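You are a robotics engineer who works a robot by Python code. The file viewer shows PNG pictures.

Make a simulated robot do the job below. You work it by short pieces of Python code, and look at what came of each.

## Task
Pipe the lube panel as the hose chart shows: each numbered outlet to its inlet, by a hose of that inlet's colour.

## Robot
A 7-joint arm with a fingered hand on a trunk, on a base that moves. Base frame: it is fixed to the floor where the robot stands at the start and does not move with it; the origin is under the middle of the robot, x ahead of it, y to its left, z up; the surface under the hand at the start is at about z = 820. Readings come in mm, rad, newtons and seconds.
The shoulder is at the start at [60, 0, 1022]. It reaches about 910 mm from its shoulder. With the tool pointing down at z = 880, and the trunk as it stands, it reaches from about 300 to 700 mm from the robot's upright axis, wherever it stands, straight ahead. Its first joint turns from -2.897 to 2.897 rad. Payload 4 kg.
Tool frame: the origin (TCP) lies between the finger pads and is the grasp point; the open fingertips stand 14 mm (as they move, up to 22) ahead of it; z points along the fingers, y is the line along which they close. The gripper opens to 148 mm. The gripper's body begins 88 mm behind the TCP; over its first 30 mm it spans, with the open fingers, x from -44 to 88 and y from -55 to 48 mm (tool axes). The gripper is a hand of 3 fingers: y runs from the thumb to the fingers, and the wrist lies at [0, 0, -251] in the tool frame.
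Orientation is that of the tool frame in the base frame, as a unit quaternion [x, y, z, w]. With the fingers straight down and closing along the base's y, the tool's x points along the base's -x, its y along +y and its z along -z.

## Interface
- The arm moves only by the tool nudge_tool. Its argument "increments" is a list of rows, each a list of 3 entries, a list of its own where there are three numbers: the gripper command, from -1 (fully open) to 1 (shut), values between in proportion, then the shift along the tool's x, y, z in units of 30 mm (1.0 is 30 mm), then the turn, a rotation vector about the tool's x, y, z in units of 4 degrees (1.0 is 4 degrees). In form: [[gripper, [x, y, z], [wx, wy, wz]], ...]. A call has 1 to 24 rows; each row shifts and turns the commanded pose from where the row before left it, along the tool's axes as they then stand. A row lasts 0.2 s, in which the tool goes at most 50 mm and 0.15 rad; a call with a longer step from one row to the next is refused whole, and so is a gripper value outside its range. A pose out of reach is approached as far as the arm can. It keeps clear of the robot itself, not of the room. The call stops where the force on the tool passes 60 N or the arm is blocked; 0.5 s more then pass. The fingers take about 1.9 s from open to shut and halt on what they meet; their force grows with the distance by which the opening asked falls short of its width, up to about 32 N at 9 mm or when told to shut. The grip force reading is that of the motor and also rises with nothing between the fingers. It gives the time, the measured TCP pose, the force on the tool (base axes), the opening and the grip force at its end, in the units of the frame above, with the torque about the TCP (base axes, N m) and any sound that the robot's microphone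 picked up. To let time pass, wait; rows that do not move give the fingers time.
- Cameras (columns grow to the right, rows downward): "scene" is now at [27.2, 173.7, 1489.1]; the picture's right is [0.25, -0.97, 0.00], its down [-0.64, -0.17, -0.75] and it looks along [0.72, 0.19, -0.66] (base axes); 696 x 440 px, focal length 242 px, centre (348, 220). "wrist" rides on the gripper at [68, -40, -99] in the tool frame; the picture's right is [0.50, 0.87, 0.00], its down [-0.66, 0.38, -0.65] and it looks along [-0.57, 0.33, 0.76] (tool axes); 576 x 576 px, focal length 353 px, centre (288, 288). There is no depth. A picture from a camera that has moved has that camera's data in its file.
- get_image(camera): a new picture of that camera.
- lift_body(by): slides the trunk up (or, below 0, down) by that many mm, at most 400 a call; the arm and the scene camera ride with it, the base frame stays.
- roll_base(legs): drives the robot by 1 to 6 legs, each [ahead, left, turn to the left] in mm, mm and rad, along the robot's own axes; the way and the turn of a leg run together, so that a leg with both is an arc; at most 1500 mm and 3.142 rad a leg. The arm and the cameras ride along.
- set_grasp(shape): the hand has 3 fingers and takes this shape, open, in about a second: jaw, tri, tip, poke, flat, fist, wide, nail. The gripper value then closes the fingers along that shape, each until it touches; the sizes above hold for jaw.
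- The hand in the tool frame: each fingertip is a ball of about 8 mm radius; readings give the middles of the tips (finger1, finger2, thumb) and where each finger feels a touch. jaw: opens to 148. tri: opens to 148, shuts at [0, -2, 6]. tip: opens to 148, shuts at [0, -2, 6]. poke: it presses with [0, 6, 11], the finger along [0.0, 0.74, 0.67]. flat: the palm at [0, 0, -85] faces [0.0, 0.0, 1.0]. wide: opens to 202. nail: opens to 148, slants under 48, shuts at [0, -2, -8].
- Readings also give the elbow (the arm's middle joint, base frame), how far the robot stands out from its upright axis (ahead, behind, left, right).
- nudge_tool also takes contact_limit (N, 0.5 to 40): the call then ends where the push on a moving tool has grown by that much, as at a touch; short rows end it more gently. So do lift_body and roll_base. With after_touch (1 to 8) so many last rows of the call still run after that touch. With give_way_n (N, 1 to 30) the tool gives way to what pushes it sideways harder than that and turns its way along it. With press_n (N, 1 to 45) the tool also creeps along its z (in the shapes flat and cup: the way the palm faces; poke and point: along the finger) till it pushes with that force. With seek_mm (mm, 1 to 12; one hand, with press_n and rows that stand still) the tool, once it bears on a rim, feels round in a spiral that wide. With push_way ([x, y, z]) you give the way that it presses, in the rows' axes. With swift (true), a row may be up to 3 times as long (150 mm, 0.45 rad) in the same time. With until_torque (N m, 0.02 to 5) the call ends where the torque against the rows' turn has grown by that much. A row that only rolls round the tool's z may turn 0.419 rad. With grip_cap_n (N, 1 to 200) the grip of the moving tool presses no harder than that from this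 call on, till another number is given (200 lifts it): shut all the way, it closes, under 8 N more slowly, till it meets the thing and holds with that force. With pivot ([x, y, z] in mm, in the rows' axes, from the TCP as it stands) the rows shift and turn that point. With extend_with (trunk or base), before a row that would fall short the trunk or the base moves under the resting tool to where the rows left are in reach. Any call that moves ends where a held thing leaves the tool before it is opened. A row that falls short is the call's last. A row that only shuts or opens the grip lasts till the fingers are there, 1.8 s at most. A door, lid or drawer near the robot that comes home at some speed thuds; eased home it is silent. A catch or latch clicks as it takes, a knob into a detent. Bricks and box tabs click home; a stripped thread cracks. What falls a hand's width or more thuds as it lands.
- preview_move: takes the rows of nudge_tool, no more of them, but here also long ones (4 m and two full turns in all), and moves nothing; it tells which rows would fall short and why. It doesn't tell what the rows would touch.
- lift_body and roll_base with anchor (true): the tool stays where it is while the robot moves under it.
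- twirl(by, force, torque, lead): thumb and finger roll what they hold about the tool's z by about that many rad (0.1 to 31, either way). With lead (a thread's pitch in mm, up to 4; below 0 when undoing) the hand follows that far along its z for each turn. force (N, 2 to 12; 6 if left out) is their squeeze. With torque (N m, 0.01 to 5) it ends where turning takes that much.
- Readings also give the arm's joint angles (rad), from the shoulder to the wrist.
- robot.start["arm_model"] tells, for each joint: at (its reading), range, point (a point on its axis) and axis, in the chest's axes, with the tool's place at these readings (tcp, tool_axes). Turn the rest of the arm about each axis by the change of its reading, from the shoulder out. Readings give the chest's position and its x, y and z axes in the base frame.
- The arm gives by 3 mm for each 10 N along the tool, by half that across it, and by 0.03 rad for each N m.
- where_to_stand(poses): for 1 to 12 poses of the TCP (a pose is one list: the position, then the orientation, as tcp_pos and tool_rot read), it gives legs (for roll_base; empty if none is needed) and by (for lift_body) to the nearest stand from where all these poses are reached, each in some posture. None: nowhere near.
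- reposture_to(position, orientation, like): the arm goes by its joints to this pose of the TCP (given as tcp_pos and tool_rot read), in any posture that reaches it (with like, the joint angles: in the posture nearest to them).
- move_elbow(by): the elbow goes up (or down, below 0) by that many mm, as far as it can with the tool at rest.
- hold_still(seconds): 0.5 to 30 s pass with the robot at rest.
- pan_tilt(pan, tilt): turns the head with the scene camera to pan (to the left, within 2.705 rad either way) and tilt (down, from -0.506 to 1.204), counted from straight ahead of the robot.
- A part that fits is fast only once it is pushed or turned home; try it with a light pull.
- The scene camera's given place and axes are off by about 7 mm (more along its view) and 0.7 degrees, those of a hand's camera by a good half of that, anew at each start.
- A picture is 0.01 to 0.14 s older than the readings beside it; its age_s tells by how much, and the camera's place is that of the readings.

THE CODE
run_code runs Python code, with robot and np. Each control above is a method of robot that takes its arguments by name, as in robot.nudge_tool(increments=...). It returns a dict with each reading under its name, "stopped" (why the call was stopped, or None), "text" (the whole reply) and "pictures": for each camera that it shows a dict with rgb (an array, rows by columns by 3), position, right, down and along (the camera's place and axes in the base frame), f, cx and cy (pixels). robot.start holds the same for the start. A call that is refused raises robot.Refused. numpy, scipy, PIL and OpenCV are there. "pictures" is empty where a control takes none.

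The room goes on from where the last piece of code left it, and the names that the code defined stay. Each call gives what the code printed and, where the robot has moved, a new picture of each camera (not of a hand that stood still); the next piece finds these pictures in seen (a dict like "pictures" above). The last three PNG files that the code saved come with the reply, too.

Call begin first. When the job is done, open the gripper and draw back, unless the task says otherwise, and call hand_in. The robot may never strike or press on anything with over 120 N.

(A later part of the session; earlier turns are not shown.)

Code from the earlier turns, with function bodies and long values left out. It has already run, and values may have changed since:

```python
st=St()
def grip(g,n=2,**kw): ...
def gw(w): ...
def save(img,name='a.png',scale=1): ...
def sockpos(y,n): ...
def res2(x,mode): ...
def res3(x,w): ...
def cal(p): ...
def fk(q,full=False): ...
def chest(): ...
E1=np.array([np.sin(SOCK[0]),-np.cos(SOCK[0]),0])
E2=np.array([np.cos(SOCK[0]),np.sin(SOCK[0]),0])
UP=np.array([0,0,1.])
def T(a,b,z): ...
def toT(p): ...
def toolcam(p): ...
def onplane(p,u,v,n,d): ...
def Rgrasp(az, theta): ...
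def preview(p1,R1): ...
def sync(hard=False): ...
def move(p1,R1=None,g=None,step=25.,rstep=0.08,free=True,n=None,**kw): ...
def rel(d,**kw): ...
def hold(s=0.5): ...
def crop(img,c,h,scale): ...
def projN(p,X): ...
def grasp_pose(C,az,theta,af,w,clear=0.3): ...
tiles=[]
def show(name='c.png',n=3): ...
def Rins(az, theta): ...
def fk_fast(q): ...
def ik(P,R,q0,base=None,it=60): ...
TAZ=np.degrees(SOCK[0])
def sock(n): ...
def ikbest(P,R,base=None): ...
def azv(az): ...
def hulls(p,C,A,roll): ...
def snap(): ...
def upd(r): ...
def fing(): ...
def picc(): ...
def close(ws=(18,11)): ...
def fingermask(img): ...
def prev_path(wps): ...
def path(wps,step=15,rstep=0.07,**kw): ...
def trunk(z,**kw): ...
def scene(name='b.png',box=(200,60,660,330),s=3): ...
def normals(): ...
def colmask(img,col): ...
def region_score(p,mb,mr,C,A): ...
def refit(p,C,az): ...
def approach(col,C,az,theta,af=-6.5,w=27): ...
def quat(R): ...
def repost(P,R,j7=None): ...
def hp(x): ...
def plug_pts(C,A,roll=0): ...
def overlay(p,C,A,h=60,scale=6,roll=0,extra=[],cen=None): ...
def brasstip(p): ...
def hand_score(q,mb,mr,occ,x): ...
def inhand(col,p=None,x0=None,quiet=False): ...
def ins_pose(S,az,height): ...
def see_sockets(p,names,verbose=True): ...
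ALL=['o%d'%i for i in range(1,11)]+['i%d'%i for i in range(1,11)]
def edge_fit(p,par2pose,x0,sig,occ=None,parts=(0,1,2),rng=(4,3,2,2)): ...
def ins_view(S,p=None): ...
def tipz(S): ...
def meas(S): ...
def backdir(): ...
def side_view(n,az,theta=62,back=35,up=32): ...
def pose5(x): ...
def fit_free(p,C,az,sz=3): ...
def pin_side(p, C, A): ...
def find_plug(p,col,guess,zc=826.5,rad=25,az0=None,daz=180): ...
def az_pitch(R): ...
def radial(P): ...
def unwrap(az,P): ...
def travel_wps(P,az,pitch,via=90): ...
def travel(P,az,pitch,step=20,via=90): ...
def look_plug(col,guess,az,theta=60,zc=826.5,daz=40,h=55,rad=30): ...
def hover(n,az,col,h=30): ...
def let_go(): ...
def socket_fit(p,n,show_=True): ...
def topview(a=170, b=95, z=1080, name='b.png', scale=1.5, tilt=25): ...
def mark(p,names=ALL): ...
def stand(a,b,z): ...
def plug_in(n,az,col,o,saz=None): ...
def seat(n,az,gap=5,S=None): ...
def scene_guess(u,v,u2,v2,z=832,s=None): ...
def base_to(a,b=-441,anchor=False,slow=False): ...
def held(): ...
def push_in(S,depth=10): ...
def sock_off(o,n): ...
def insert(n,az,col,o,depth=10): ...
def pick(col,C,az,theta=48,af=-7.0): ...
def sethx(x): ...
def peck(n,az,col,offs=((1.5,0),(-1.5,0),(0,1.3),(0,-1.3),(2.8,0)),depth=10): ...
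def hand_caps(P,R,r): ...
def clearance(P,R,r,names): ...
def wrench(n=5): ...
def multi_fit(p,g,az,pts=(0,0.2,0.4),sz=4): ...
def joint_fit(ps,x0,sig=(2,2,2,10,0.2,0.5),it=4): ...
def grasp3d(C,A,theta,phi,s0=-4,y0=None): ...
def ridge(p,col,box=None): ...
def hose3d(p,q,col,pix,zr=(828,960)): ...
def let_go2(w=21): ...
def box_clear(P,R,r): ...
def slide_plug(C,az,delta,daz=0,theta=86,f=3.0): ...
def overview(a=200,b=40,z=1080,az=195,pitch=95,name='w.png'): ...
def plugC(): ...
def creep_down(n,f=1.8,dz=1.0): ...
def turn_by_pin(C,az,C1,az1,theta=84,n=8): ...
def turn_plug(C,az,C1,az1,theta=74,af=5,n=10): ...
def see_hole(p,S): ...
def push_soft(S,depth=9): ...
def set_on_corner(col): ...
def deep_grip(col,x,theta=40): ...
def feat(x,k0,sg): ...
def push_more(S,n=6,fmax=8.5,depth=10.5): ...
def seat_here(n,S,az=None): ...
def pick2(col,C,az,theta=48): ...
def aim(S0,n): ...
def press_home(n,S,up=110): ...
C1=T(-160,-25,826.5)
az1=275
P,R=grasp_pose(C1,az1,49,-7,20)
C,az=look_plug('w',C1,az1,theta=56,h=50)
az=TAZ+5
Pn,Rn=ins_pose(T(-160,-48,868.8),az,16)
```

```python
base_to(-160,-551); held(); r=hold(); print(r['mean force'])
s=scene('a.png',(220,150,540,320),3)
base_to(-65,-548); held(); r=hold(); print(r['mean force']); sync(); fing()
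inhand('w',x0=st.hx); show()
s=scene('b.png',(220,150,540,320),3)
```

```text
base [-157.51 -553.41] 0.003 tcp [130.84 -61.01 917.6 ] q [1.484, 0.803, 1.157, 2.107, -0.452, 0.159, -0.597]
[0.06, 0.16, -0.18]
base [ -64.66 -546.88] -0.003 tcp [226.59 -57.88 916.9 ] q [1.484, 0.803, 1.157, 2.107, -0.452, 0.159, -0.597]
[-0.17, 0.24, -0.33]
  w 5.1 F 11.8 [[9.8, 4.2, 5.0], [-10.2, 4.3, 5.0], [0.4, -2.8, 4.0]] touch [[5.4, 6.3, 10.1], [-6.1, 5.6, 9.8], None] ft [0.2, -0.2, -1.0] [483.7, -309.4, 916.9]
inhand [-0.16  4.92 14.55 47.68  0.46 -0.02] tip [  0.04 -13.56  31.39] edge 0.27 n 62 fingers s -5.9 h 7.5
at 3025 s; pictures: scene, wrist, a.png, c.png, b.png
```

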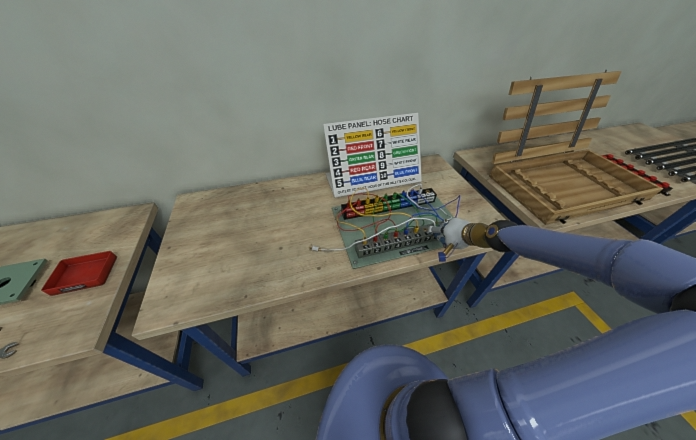

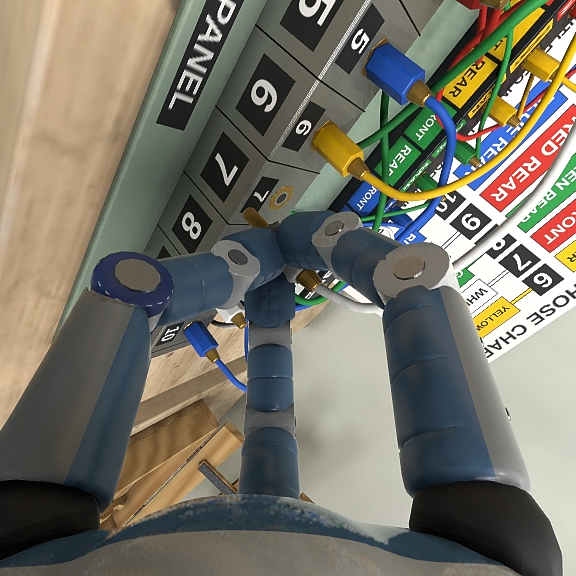

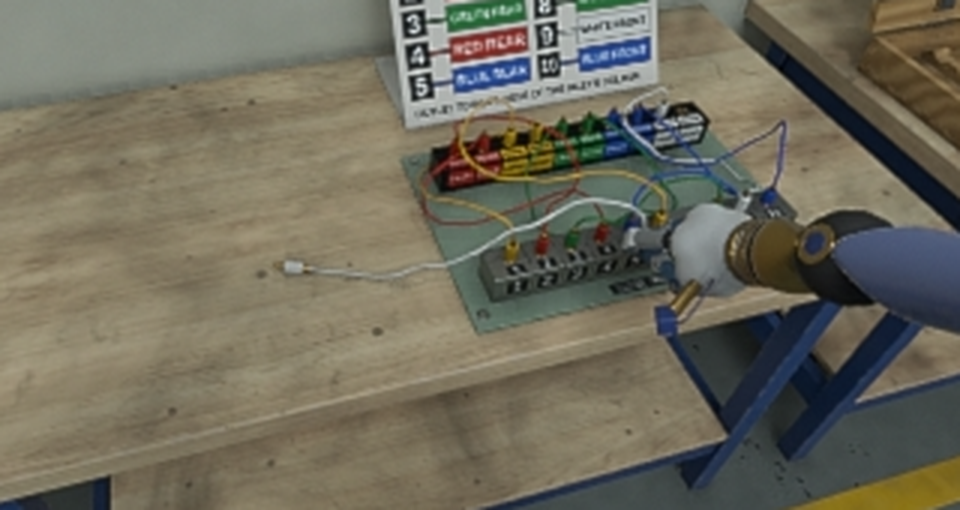

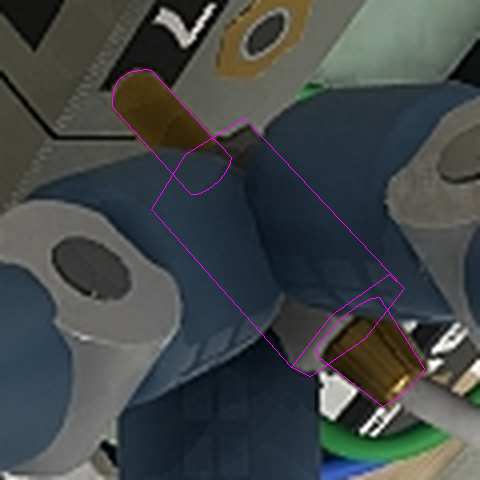

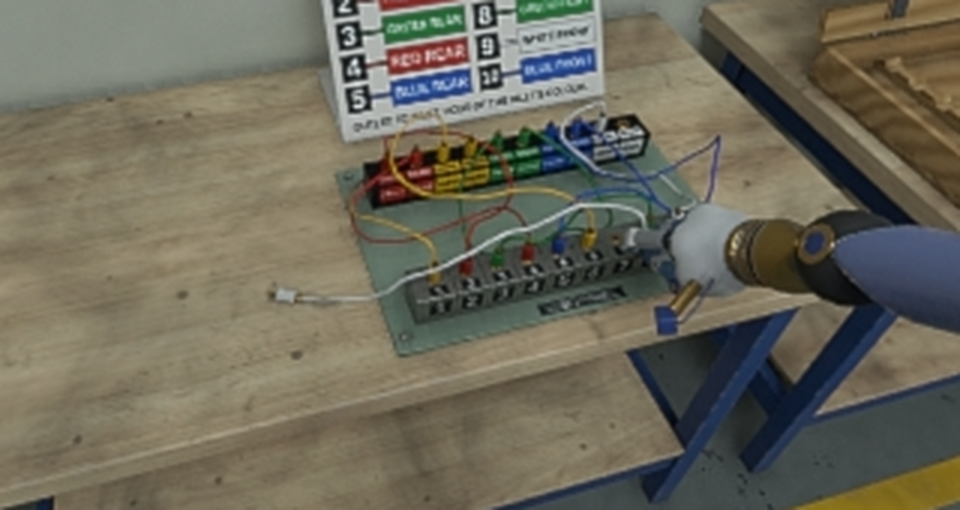

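```python
S0=sock('o7'); az=TAZ
P,R=ins_pose(S0,az,-9); print(clearance(P,R,11.5,['o6','o8']),box_clear(P,R,11.5),ikbest(P,R)[1:])
P,R=ins_pose(S0-E2*10,az,16); path([(P,R)],step=5); held(); hold(); sync()
inhand('w',x0=st.hx); see_sockets(picc(),ALL)
P,R=ins_pose(S0,az,8); move(P,R,step=3); r=hold(); print(r['mean force']); sync()
inhand('w',x0=st.hx); fing()
P,R=ins_pose(S0,az,7); move(P,R,step=2); hold(); sync()
S=aim(S0,'o7'); print('S-S0',toT(S)-toT(S0)); st.S=S
show()
```

```text
{'o6': 9.6, 'o8': 10.2} 0.5 (0, 0.5)
at [227.87 -24.06 916.07] q [1.328, 0.75, 1.037, 2.086, -0.405, 0.017, -0.517] w 5.1 F 12.0 ft [-0.5, -0.4, -0.3]
inhand [-0.2   5.07 14.32 47.33 -0.07  0.2 ] tip [ -0.23 -13.32  31.27] edge 0.17 n 62 fingers s -5.7 h 7.4
sockets {'o7': [1.0, 1.0]}
[0.1, 0.02, -0.14]
inhand [-0.24  5.07 14.59 47.46 -0.28  0.42] tip [ -0.36 -13.35  31.49] edge 0.19 n 63 fingers s -5.9 h 7.6
  w 5.1 F 12.3 [[9.8, 4.2, 5.0], [-10.2, 4.3, 5.0], [0.4, -2.8, 4.0]] touch [[6.0, 6.2, 10.5], [-7.0, 4.8, 10.7], None] ft [0.4, -0.2, -0.8] [525.2, -298.9, 907.4]
  hole corr 0.93  a 0.00 b 0.25  along 0.21 lateral 0.13
S-S0 [0.1  0.41 0.  ]
at 3031 s; pictures: scene, wrist, c.png
```

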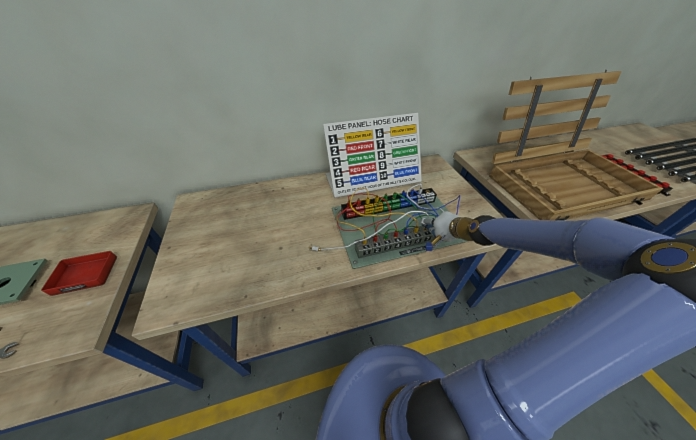

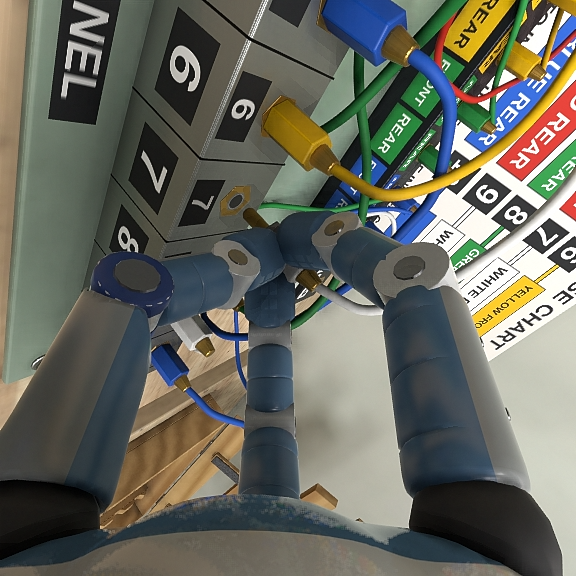

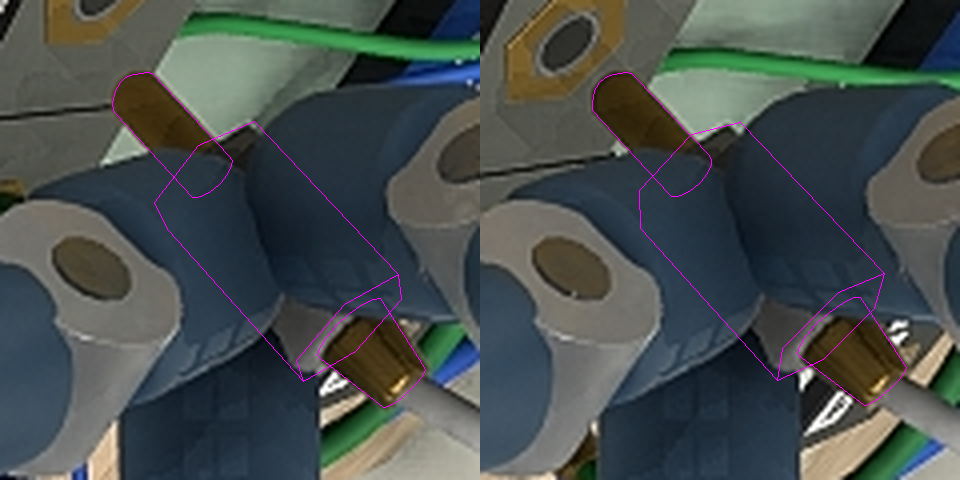

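```python
P,R=ins_pose(S,az,1.5); move(P,R,step=2); hold(); sync(); ins_view(S)
d,F=push_soft(S); ins_view(S); fing(); show()
```

```text
0.4/-0.3;  1.7/-0.2;  2.9/0.1;  3.8/1.2;  4.7/2.4;  5.6/3.6;  7.3/2.2;  8.1/3.9;  8.8/5.5;  9.6/7.0;[0.37, -0.21, 6.99]
  w 5.0 F 11.9 [[9.4, 5.1, 5.1], [-9.8, 4.6, 5.0], [0.2, -2.3, 3.2]] touch [[5.9, 7.3, 9.8], [-6.6, 6.5, 9.8], None] ft [0.1, 0.2, 7.1] [526.5, -299.6, 889.9]
at 3041 s; pictures: scene, wrist, c.png
```

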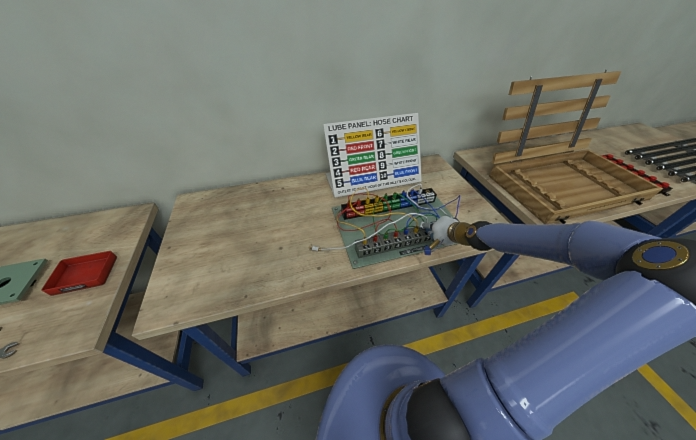

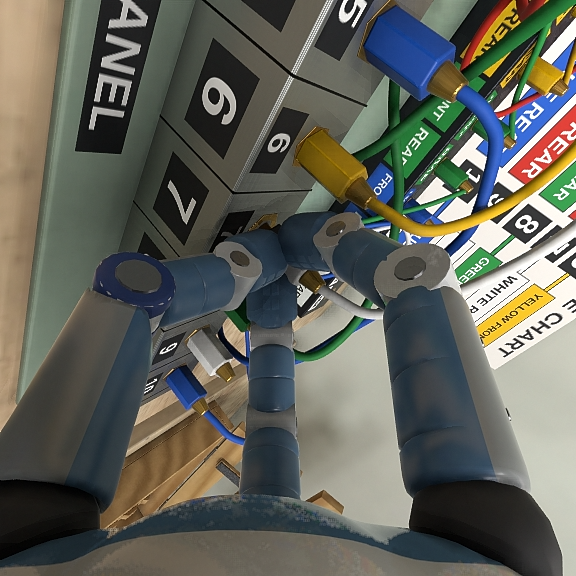

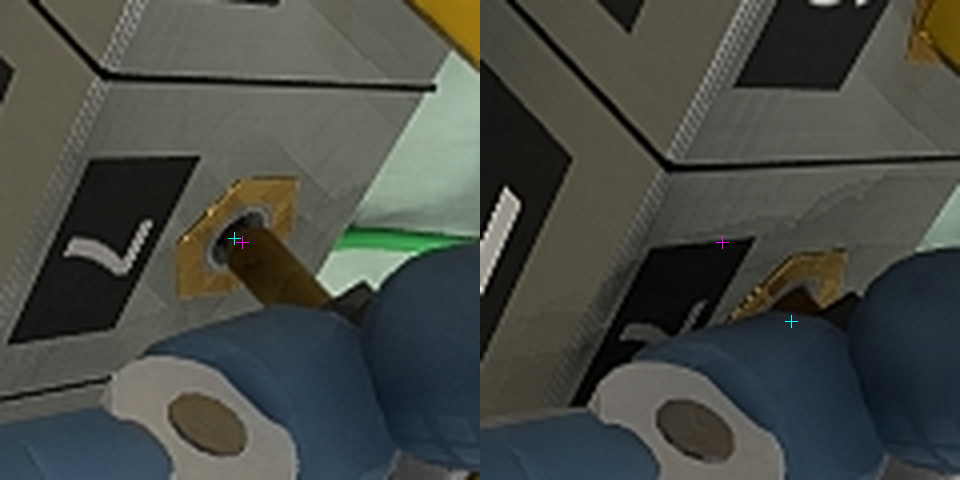

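```python
let_go(); hold(); sync(); tiles.append(picc()['rgb'])
R0=Rins(TAZ,0)
path([(S+UP*58-E2*48,Rins(TAZ,20)),(S+UP*45-E2*42,R0)],step=6,rstep=0.06); grip(gw(24),n=1); hold(); sync()
r=move(S+UP*44,R0,step=3,contact_limit=3); print(r['stopped'],toT(st.cp)); r=hold(); print(r['mean force']); sync()
tiles.append(picc()['rgb']); show(n=2)
```

```text
at [228.26 -41.47 913.85] q [0.724, 0.74, 0.688, 1.468, -0.499, 1.112, -0.216] w 27.8 F 0.0 ft [0.7, 0.6, -0.7]
None [228.35   0.2  912.73]
[-0.77, -0.26, 0.33]
at 3055 s; pictures: scene, wrist, c.png
```

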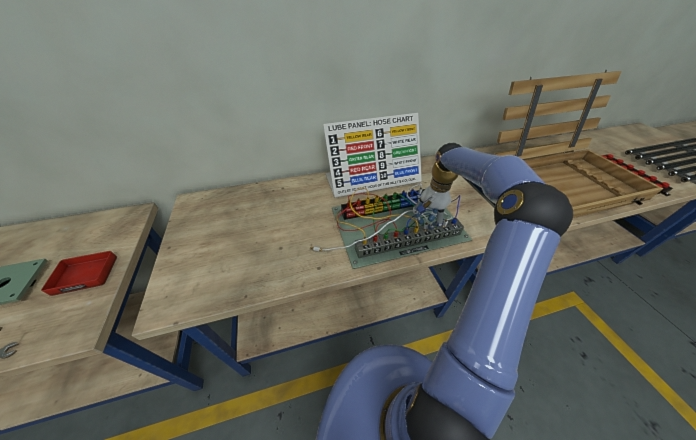

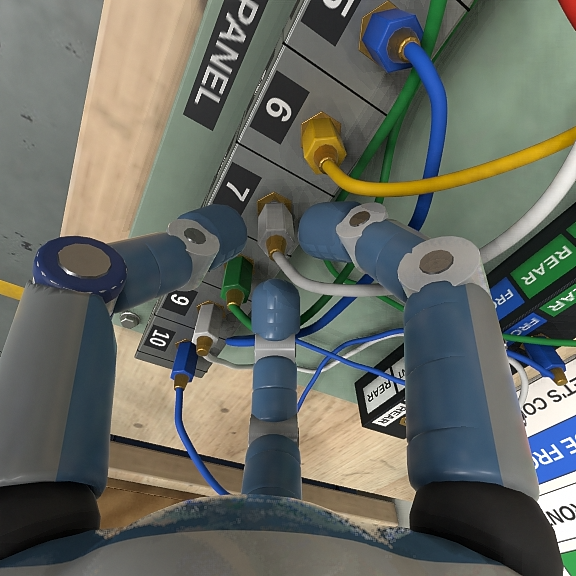

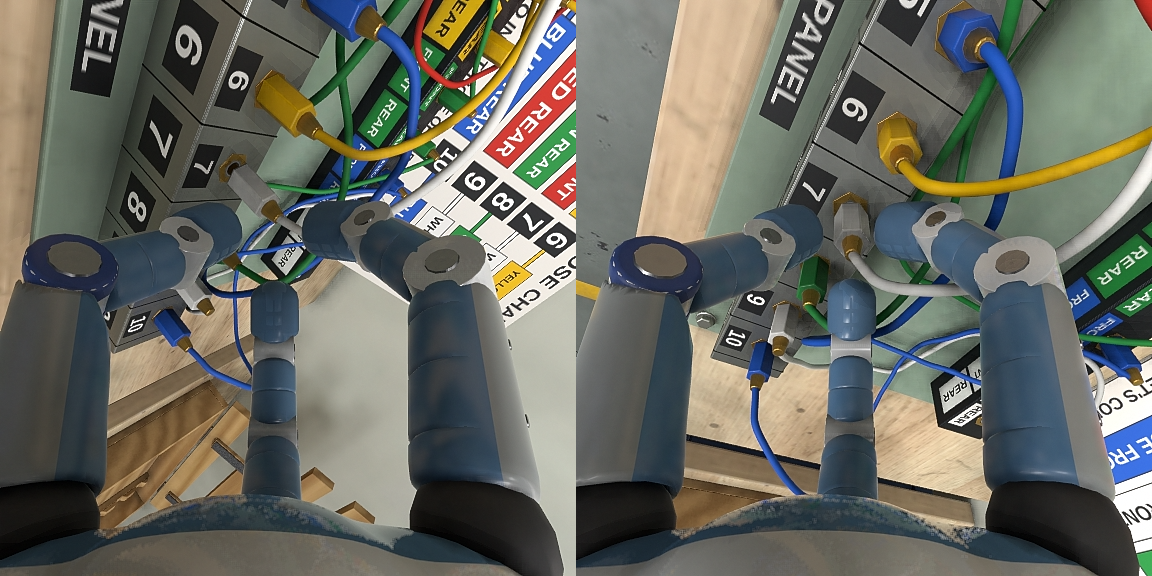

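```python
press_home('o7',S,up=130); show()
s=scene('b.png',(290,160,490,290),6)
```

```text
>> heard: snap
  seat o7 42.5/2 41.1/3 40.6/7 40.0/9 39.4/11 38.6/12 36.1/11 32.7/11* 32.6/15 32.7/17 32.5/21 32.5/23 [2.08, 1.65, 22.69] w 7.2
at 3075 s; pictures: scene, wrist, c.png, b.png
```

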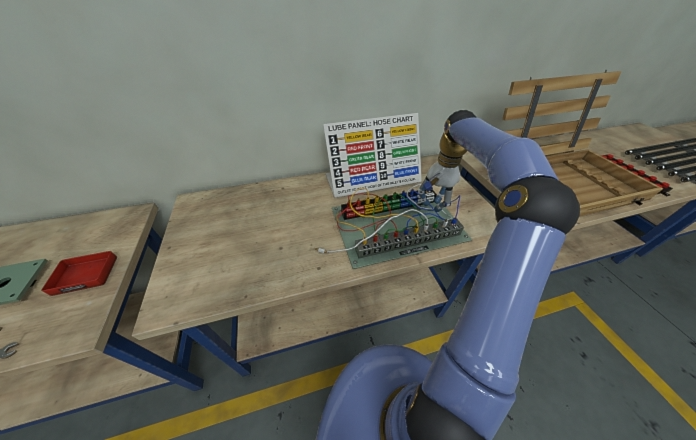

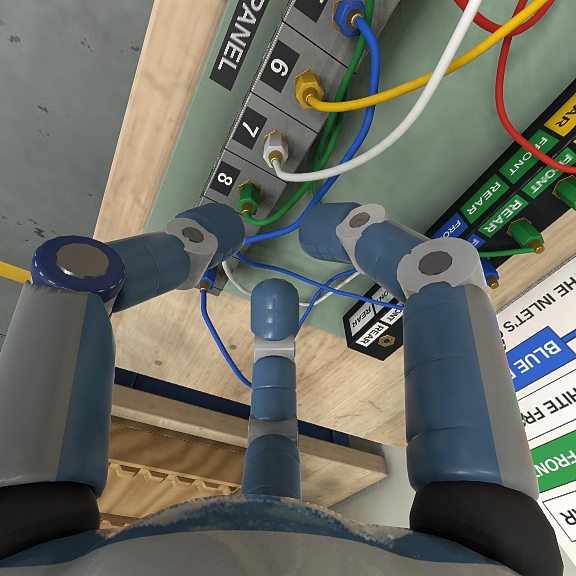

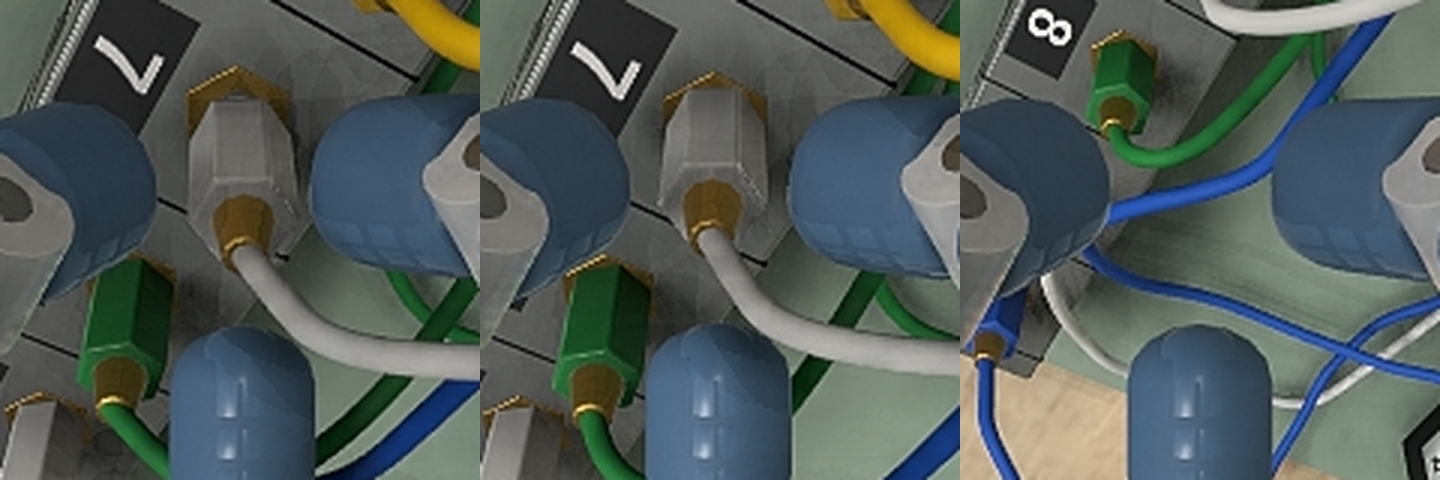

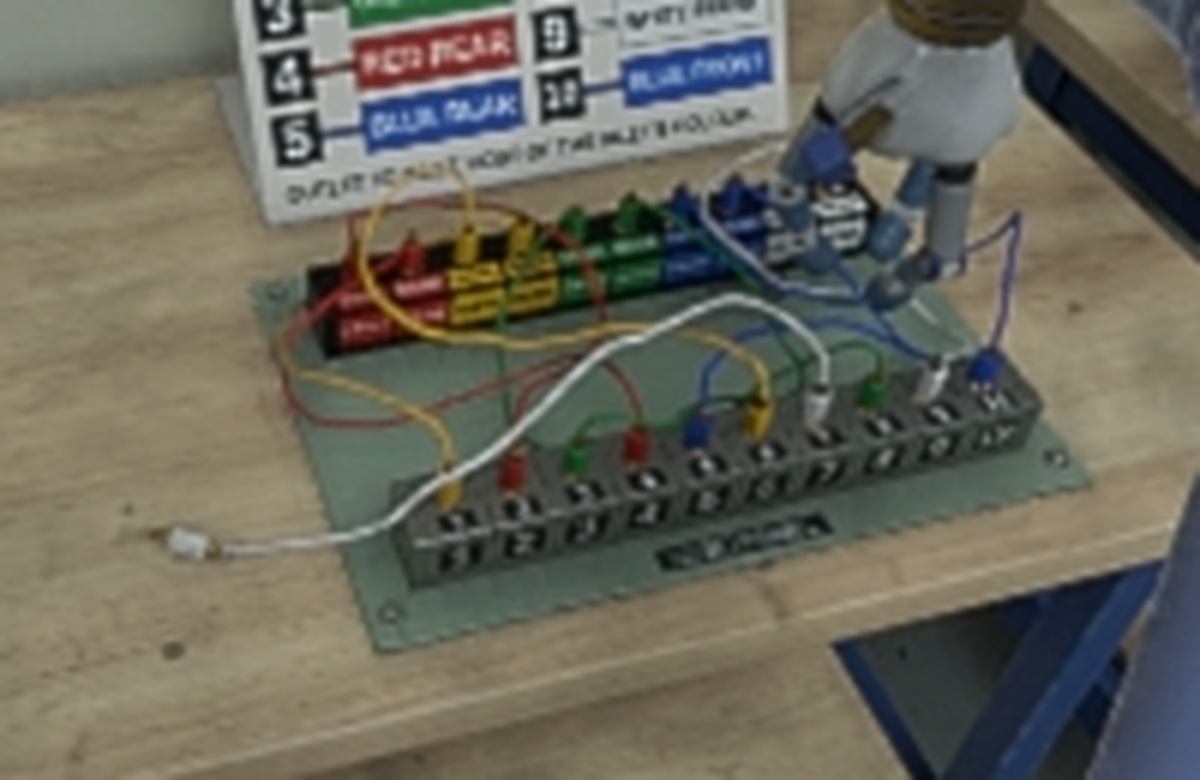

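```python
g,az=scene_guess(290+188/6,160+542/6,290+222/6,160+550/6,z=826.5,s=s); g=g+E1*8
P,R=grasp_pose(g,az,47,-7,20); print(box_clear(P,R,18),clearance(P,R,18,['o1','o2']))
for a,b in [(-100,-470),(-200,-470),(-280,-460)]: print(a,b,ikbest(P,R,stand(a,b,1050)))
move(T(220,0,1075),step=15)
base_to(-200,-475)
tiles.clear()
C,az=look_plug('w',g,az,theta=58,h=55); show()
p=picc(); save(p['rgb'],'w.png',2)
```

```text
guess [-155.07   39.84  826.5 ] 73.91259329962006
24.7 {'o1': 22.3, 'o2': 56.4}
-100 -470 (array([0.04, 0.59, 0.09, 2.18, 1.43, 0.66, 0.57]), 0, 0.39)
-200 -470 (array([0.25, 0.64, 0.05, 2.05, 1.17, 0.8 , 0.65]), 0, 0.52)
-280 -460 (array([0.61, 0.73, 0.29, 1.91, 0.82, 0.8 , 0.8 ]), 0, 0.65)
base [-200.5  -475.52] 0.0 tcp [  83.01   71.79 1075.  ] q [0.552, 0.735, 0.702, 0.927, -0.449, 1.602, -0.283]
at [-140.12   35.52 1019.94] q [0.386, 0.276, 0.445, 1.777, 0.255, 1.016, 1.761] w 23.3 F 0.0 ft [-0.2, -0.6, 0.3]
at [-140.49   35.65  881.5 ] q [0.571, 0.557, 0.553, 1.997, 0.48, 0.609, 1.358] w 23.3 F 0.1 ft [0.0, 0.6, 0.1]
plug w T [-143.13   40.54  826.5 ] az 69.0 score 0.62 pin 1.00/0.00 edge 0.23 n 140
at 3090 s; pictures: scene, wrist, c.png, w.png
```

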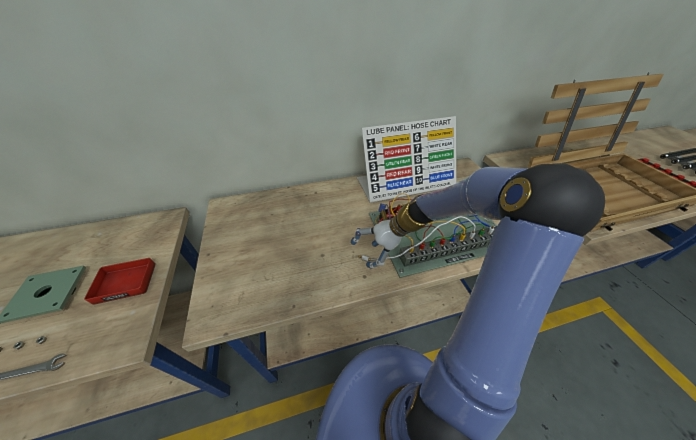

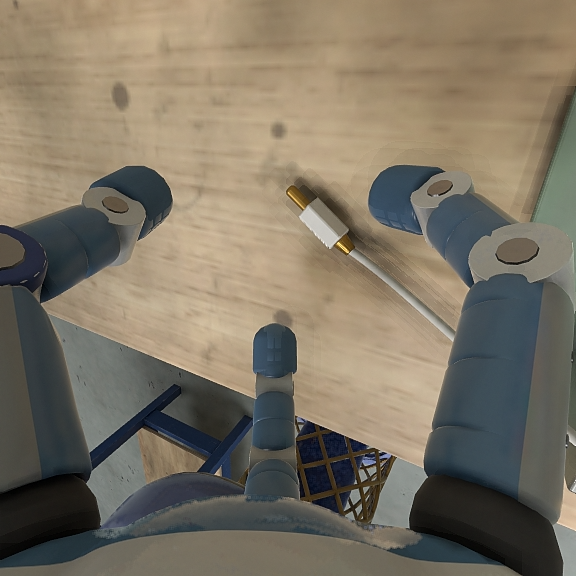

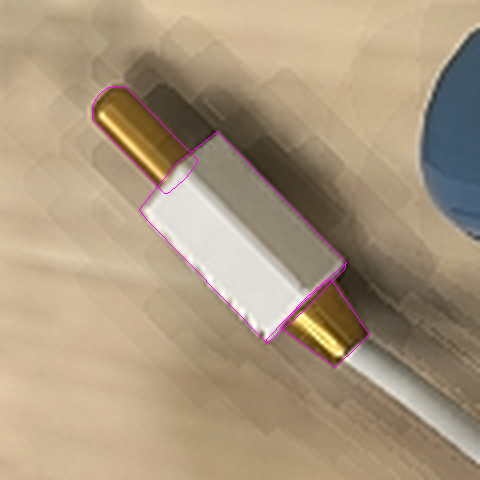

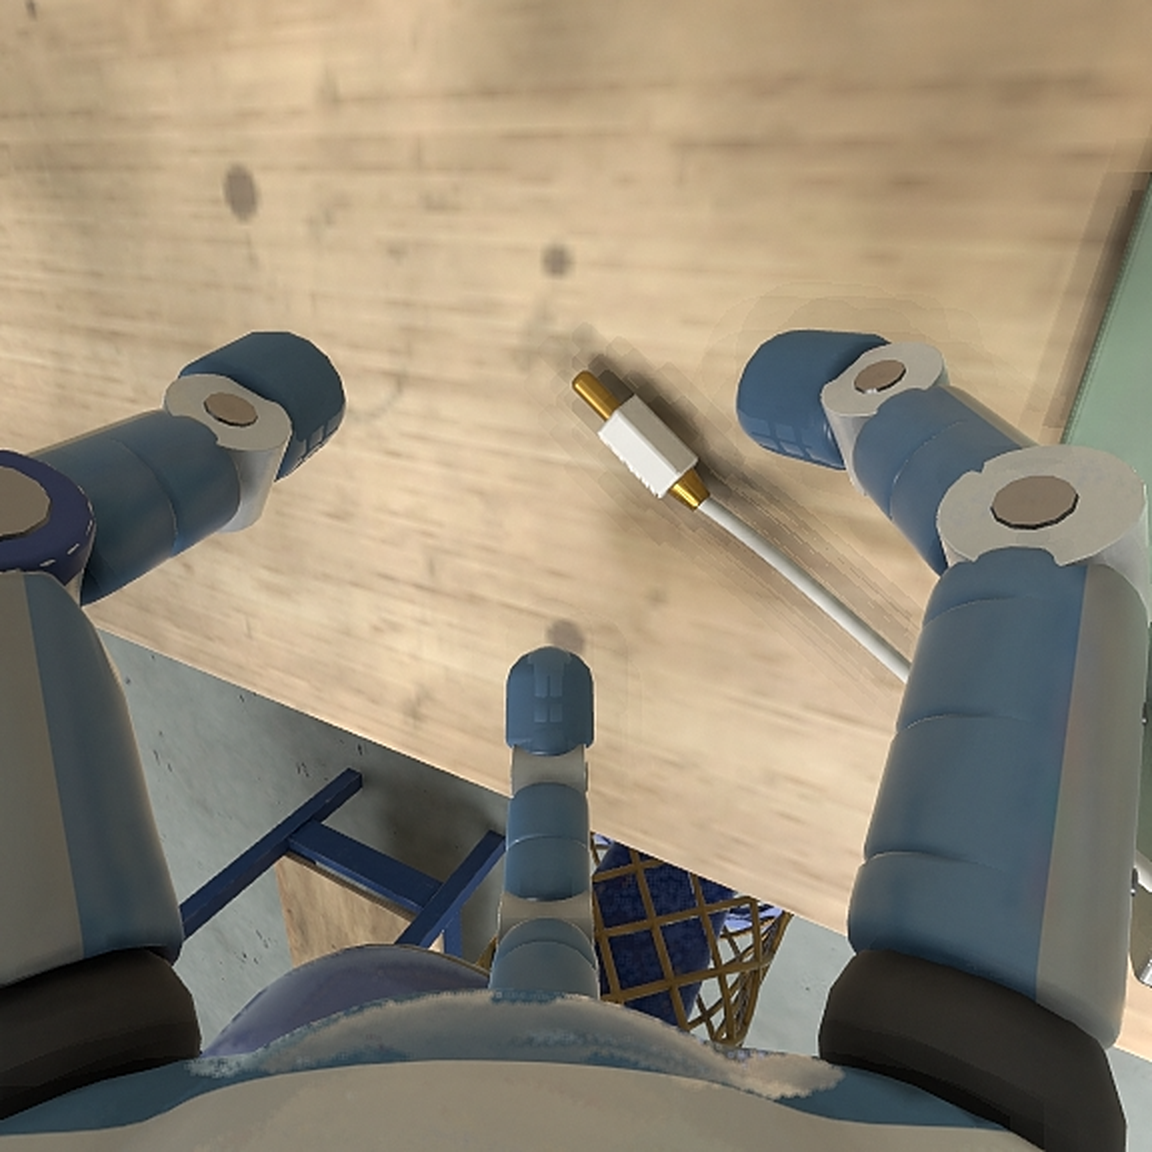

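```python
P,R=grasp_pose(C,az,47,-7,20); print(box_clear(P,R,18),clearance(P,R,18,['o1','o2']),ikbest(P,R))
assert box_clear(P,R,18)>8
try: pick2('w',C,az,47)
except RuntimeError as e: print('ERR',e)
if tiles: show()
```

```text
24.9 {'o1': 24.0, 'o2': 57.7} (array([0.25, 0.63, 0.06, 2.08, 1.24, 0.75, 0.65]), 0, 0.49)
at [-139.4    37.8   862.41] q [0.799, 0.71, 0.726, 2.072, 0.677, 0.48, 1.098] w 27.7 F 0.1 ft [-0.7, -0.3, 0.0]
  refit [-0.51 -0.29  0.  ] daz 0.4 edge 0.24 n 133
STOPPED: stopped in row 7: the force on the tool changed by as much as was asked; the commanded pose now lies on the ro
  contact dz 0.4 [[12.6, 12.0, 15.3], [-10.8, 11.6, 14.0], None]
  w 7.4 F 5.0 [[12.1, 4.5, 5.8], [-12.4, 6.2, 4.8], [-0.5, -7.0, 5.2]] touch [[6.6, 6.7, 7.5], [-7.5, 8.3, 6.9], [0.2, -2.9, 9.8]] ft [0.7, 0.3, 3.9] [477.4, 69.0, 836.6]
  w 7.0 F 12.5 [[10.0, 3.8, 5.3], [-11.0, 3.9, 4.1], [0.4, -3.8, 2.6]] touch [[5.5, 5.3, 9.5], [-6.0, 5.5, 10.1], None] ft [-0.4, 0.6, -0.5] [478.2, 70.1, 853.8]
inhand [-0.47  4.27 14.28 47.63 -0.59 -0.01] tip [ -0.73 -14.2   31.12] edge 0.19 n 66 fingers s -6.1 h 7.4
at 3105 s; pictures: scene, wrist, c.png
```

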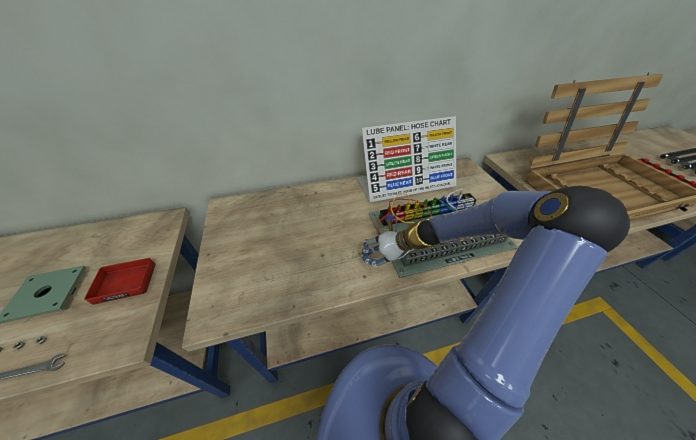

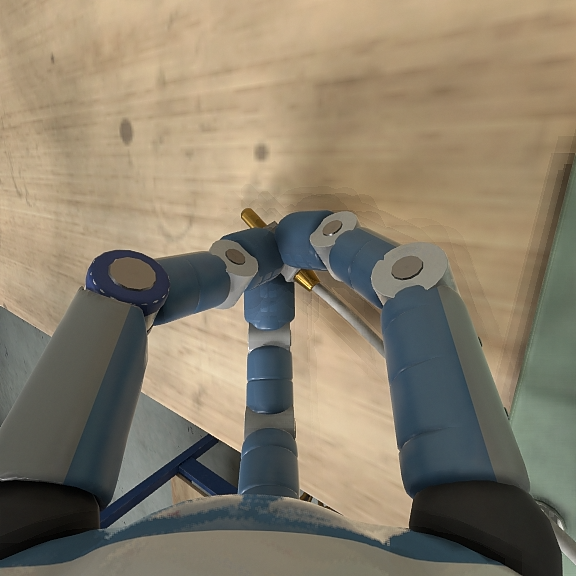

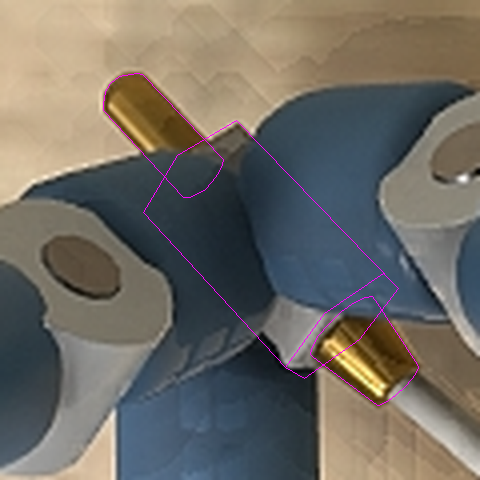

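```python
path([(T(-125,36,915),Rgrasp(72,60)),(T(-80,25,1010),Rgrasp(90,85)),(T(-10,0,1080),Rgrasp(130,105))],step=8,rstep=0.06); held(); r=hold(); print(r['mean force']); sync()
inhand('w',x0=st.hx); fing(); show()
s=scene('b.png',(330,120,570,300),5)
```

```text
at [  -9.72    0.21 1079.68] q [0.361, 0.169, 0.384, 1.696, -0.288, 1.14, 0.988] w 7.1 F 12.3 ft [0.7, 0.2, 0.6]
[0.28, -0.41, -0.25]
inhand [-0.44  4.5  14.05 50.   -0.19  0.01] tip [ -0.53 -14.65  30.12] edge 0.18 n 66 fingers s -5.5 h 7.6
  w 7.1 F 12.6 [[10.0, 3.8, 5.3], [-11.0, 3.9, 4.1], [-0.2, -3.0, 3.1]] touch [[5.2, 4.6, 9.4], [-6.7, 6.6, 9.7], None] ft [-0.4, -0.5, -0.8] [477.6, -67.1, 1078.3]
at 3114 s; pictures: scene, wrist, c.png, b.png
```

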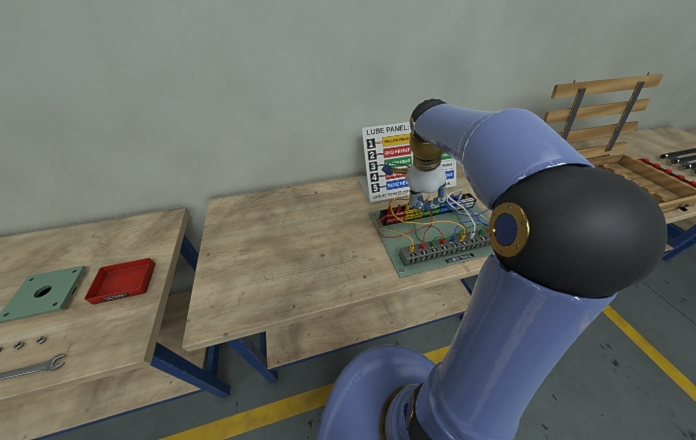

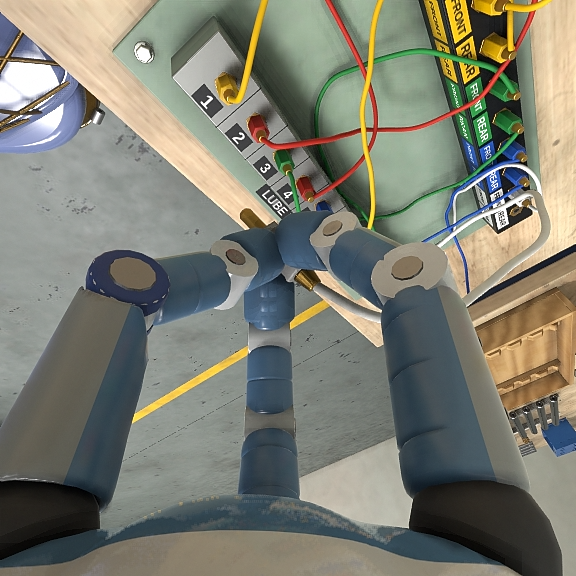

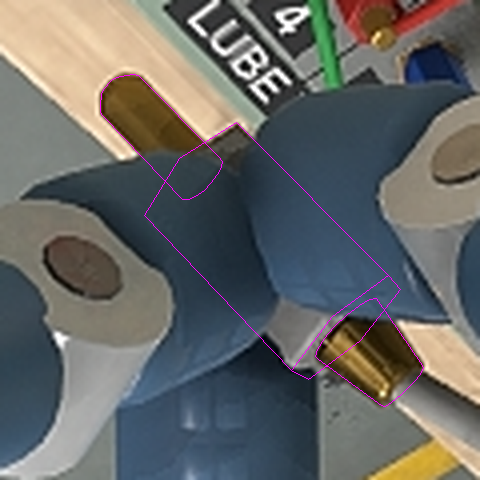

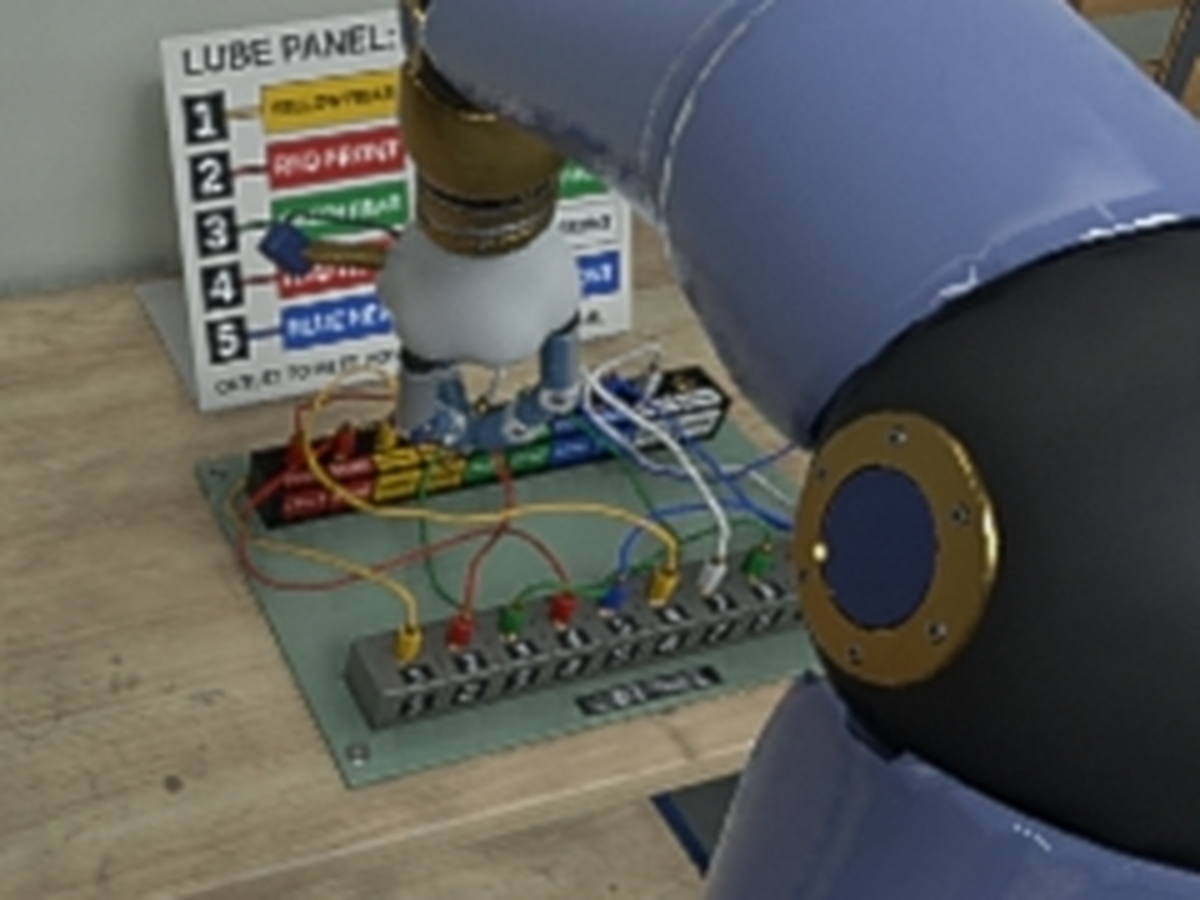

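```python
path([(T(50,-15,1090),Rgrasp(160,118))],step=8,rstep=0.06); held()
base_to(-60,-480); held()
path([(T(235,-20,1095),Rgrasp(195,135))],step=8,rstep=0.06); held(); r=hold(); print(r['mean force']); sync()
inhand('w',x0=st.hx); fing(); show()
s=scene('b.png',(290,120,530,300),5)
```

```text
at [  50.17  -14.99 1089.74] q [0.527, -0.009, 0.297, 1.93, -0.084, 0.733, 0.168] w 7.1 F 12.1 ft [0.1, 0.1, -0.5]
base [ -61.39 -483.32] 0.005 tcp [ 193.12  -20.01 1088.5 ] q [0.527, -0.009, 0.297, 1.93, -0.084, 0.733, 0.168]
at [ 234.56  -20.21 1094.9 ] q [0.661, 0.045, 0.049, 1.991, 0.902, 0.763, -1.443] w 7.1 F 12.3 ft [-0.1, 0.4, 0.1]
[-0.11, -0.06, 0.14]
inhand [-0.49  4.38 14.23 52.11 -0.19 -0.01] tip [ -0.57 -15.35  29.58] edge 0.01 n 67 fingers s -5.4 h 7.8
  w 7.1 F 12.5 [[10.0, 3.8, 5.3], [-11.0, 3.9, 4.1], [-0.2, -3.0, 3.1]] touch [[4.3, 5.7, 9.0], [-5.8, 6.1, 10.4], None] ft [0.0, -0.5, 0.7] [521.9, -306.5, 1094.8]
at 3122 s; pictures: scene, wrist, c.png, b.png
```

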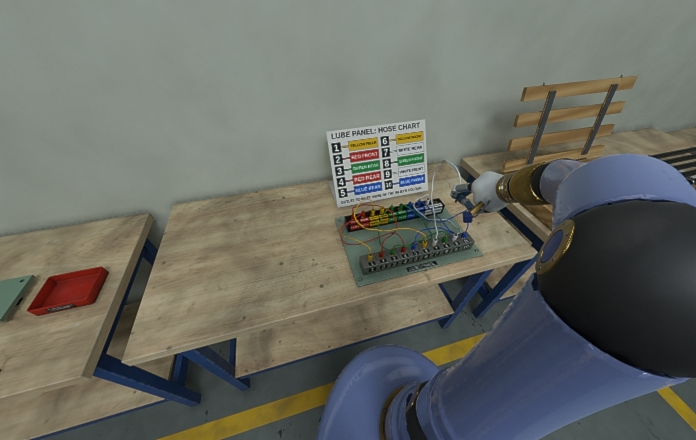

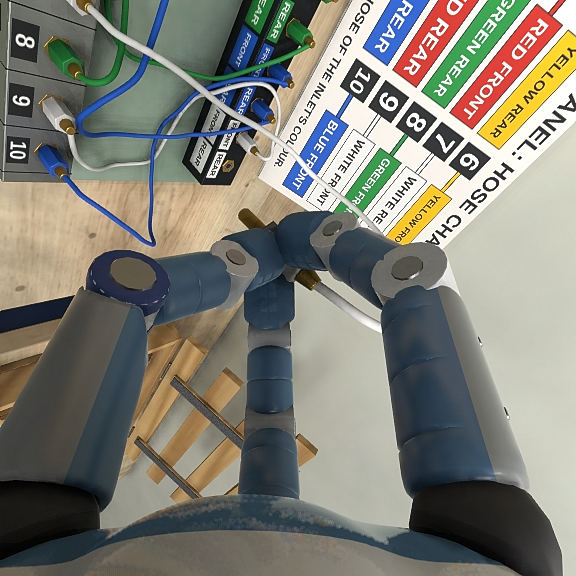

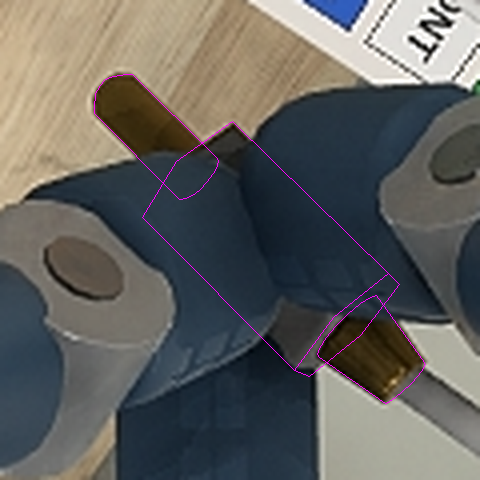

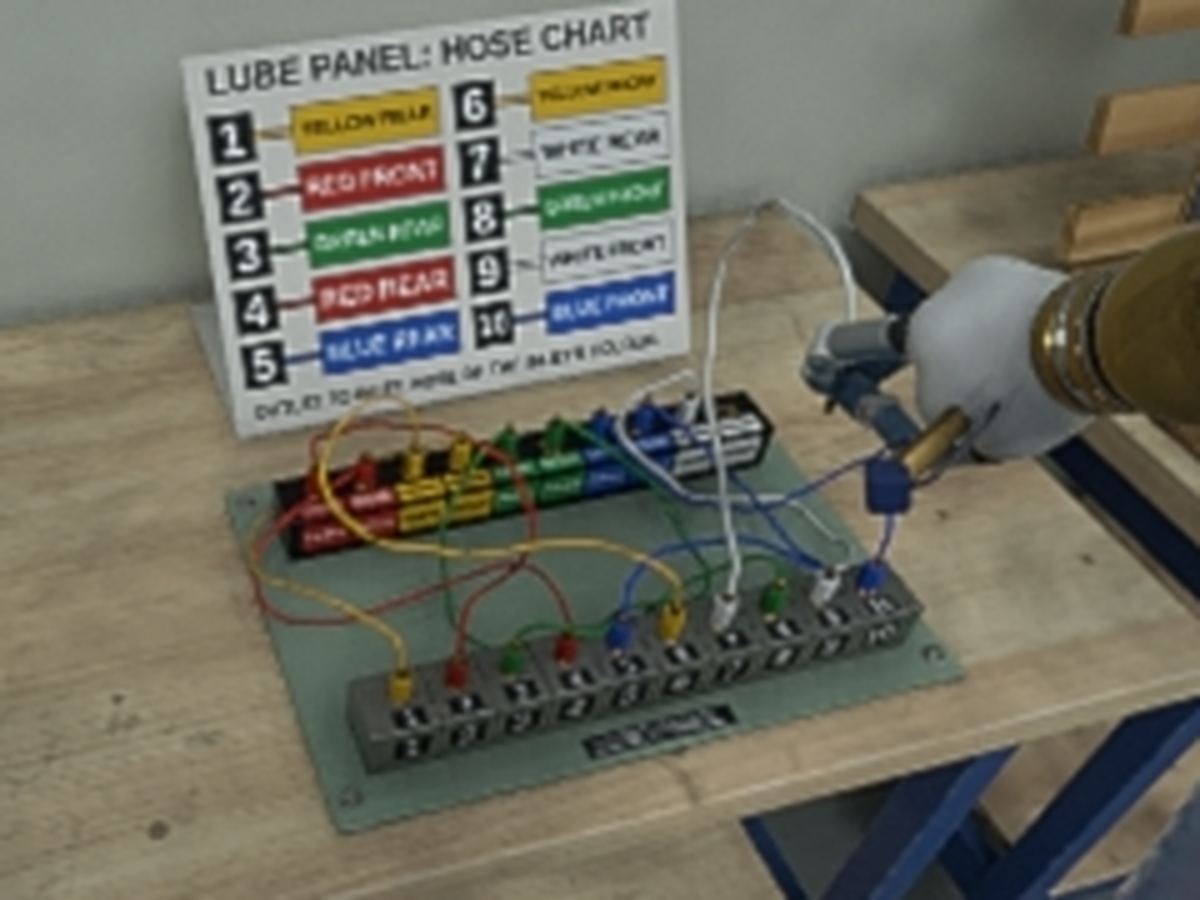

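```python
path([(T(240,70,1075),st.cR)],step=8); held()
base_to(62,-445); held()
trunk(1080,anchor=True); held()
S0=sock('i10'); az=TAZ
P,R=ins_pose(S0,az,-9); print(clearance(P,R,11.5,['i9']),box_clear(P,R,11.5),ikbest(P,R))
P,R=ins_pose(S0,az,130); P2,_=ins_pose(S0,az,70)
path([(P,R),(P2,R)],step=8); held(); r=hold(); print(r['mean force']); sync()
inhand('w',x0=st.hx); fing(); show()
p=picc(); save(p['rgb'],'w.png',2)
s=scene('b.png',(260,120,500,300),5)
```

```text
at [ 240.42   69.76 1075.05] q [0.545, 0.253, 0.099, 1.791, 0.845, 0.635, -1.297] w 7.1 F 12.4 ft [-0.3, -0.3, -0.7]
base [  63.26 -443.5 ] -0.006 tcp [ 368.61  105.1  1075.  ] q [0.546, 0.253, 0.099, 1.791, 0.846, 0.635, -1.299]
{'i9': 9.5} -0.5 (array([ 0.19,  0.75, -0.19,  1.88, -1.09, -0.64,  0.7 ]), 0, 0.69)
at [341.11 175.87 969.56] q [0.689, 0.6, 0.438, 1.868, 1.658, 0.286, -2.239] w 7.1 F 12.1 ft [0.5, 0.6, 0.2]
[0.19, 0.3, -0.34]
inhand [-0.47  4.25 14.28 52.08 -0.06  0.03] tip [ -0.5  -15.47  29.65] edge 0.21 n 67 fingers s -5.6 h 7.8
  w 7.1 F 11.7 [[10.0, 3.8, 5.3], [-11.0, 3.9, 4.1], [-0.2, -3.0, 3.1]] touch [[4.3, 5.3, 8.1], [-6.1, 6.5, 9.6], None] ft [0.4, -1.3, 0.0] [739.0, -356.7, 970.4]
at 3134 s; pictures: scene, wrist, c.png, w.png, b.png
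```

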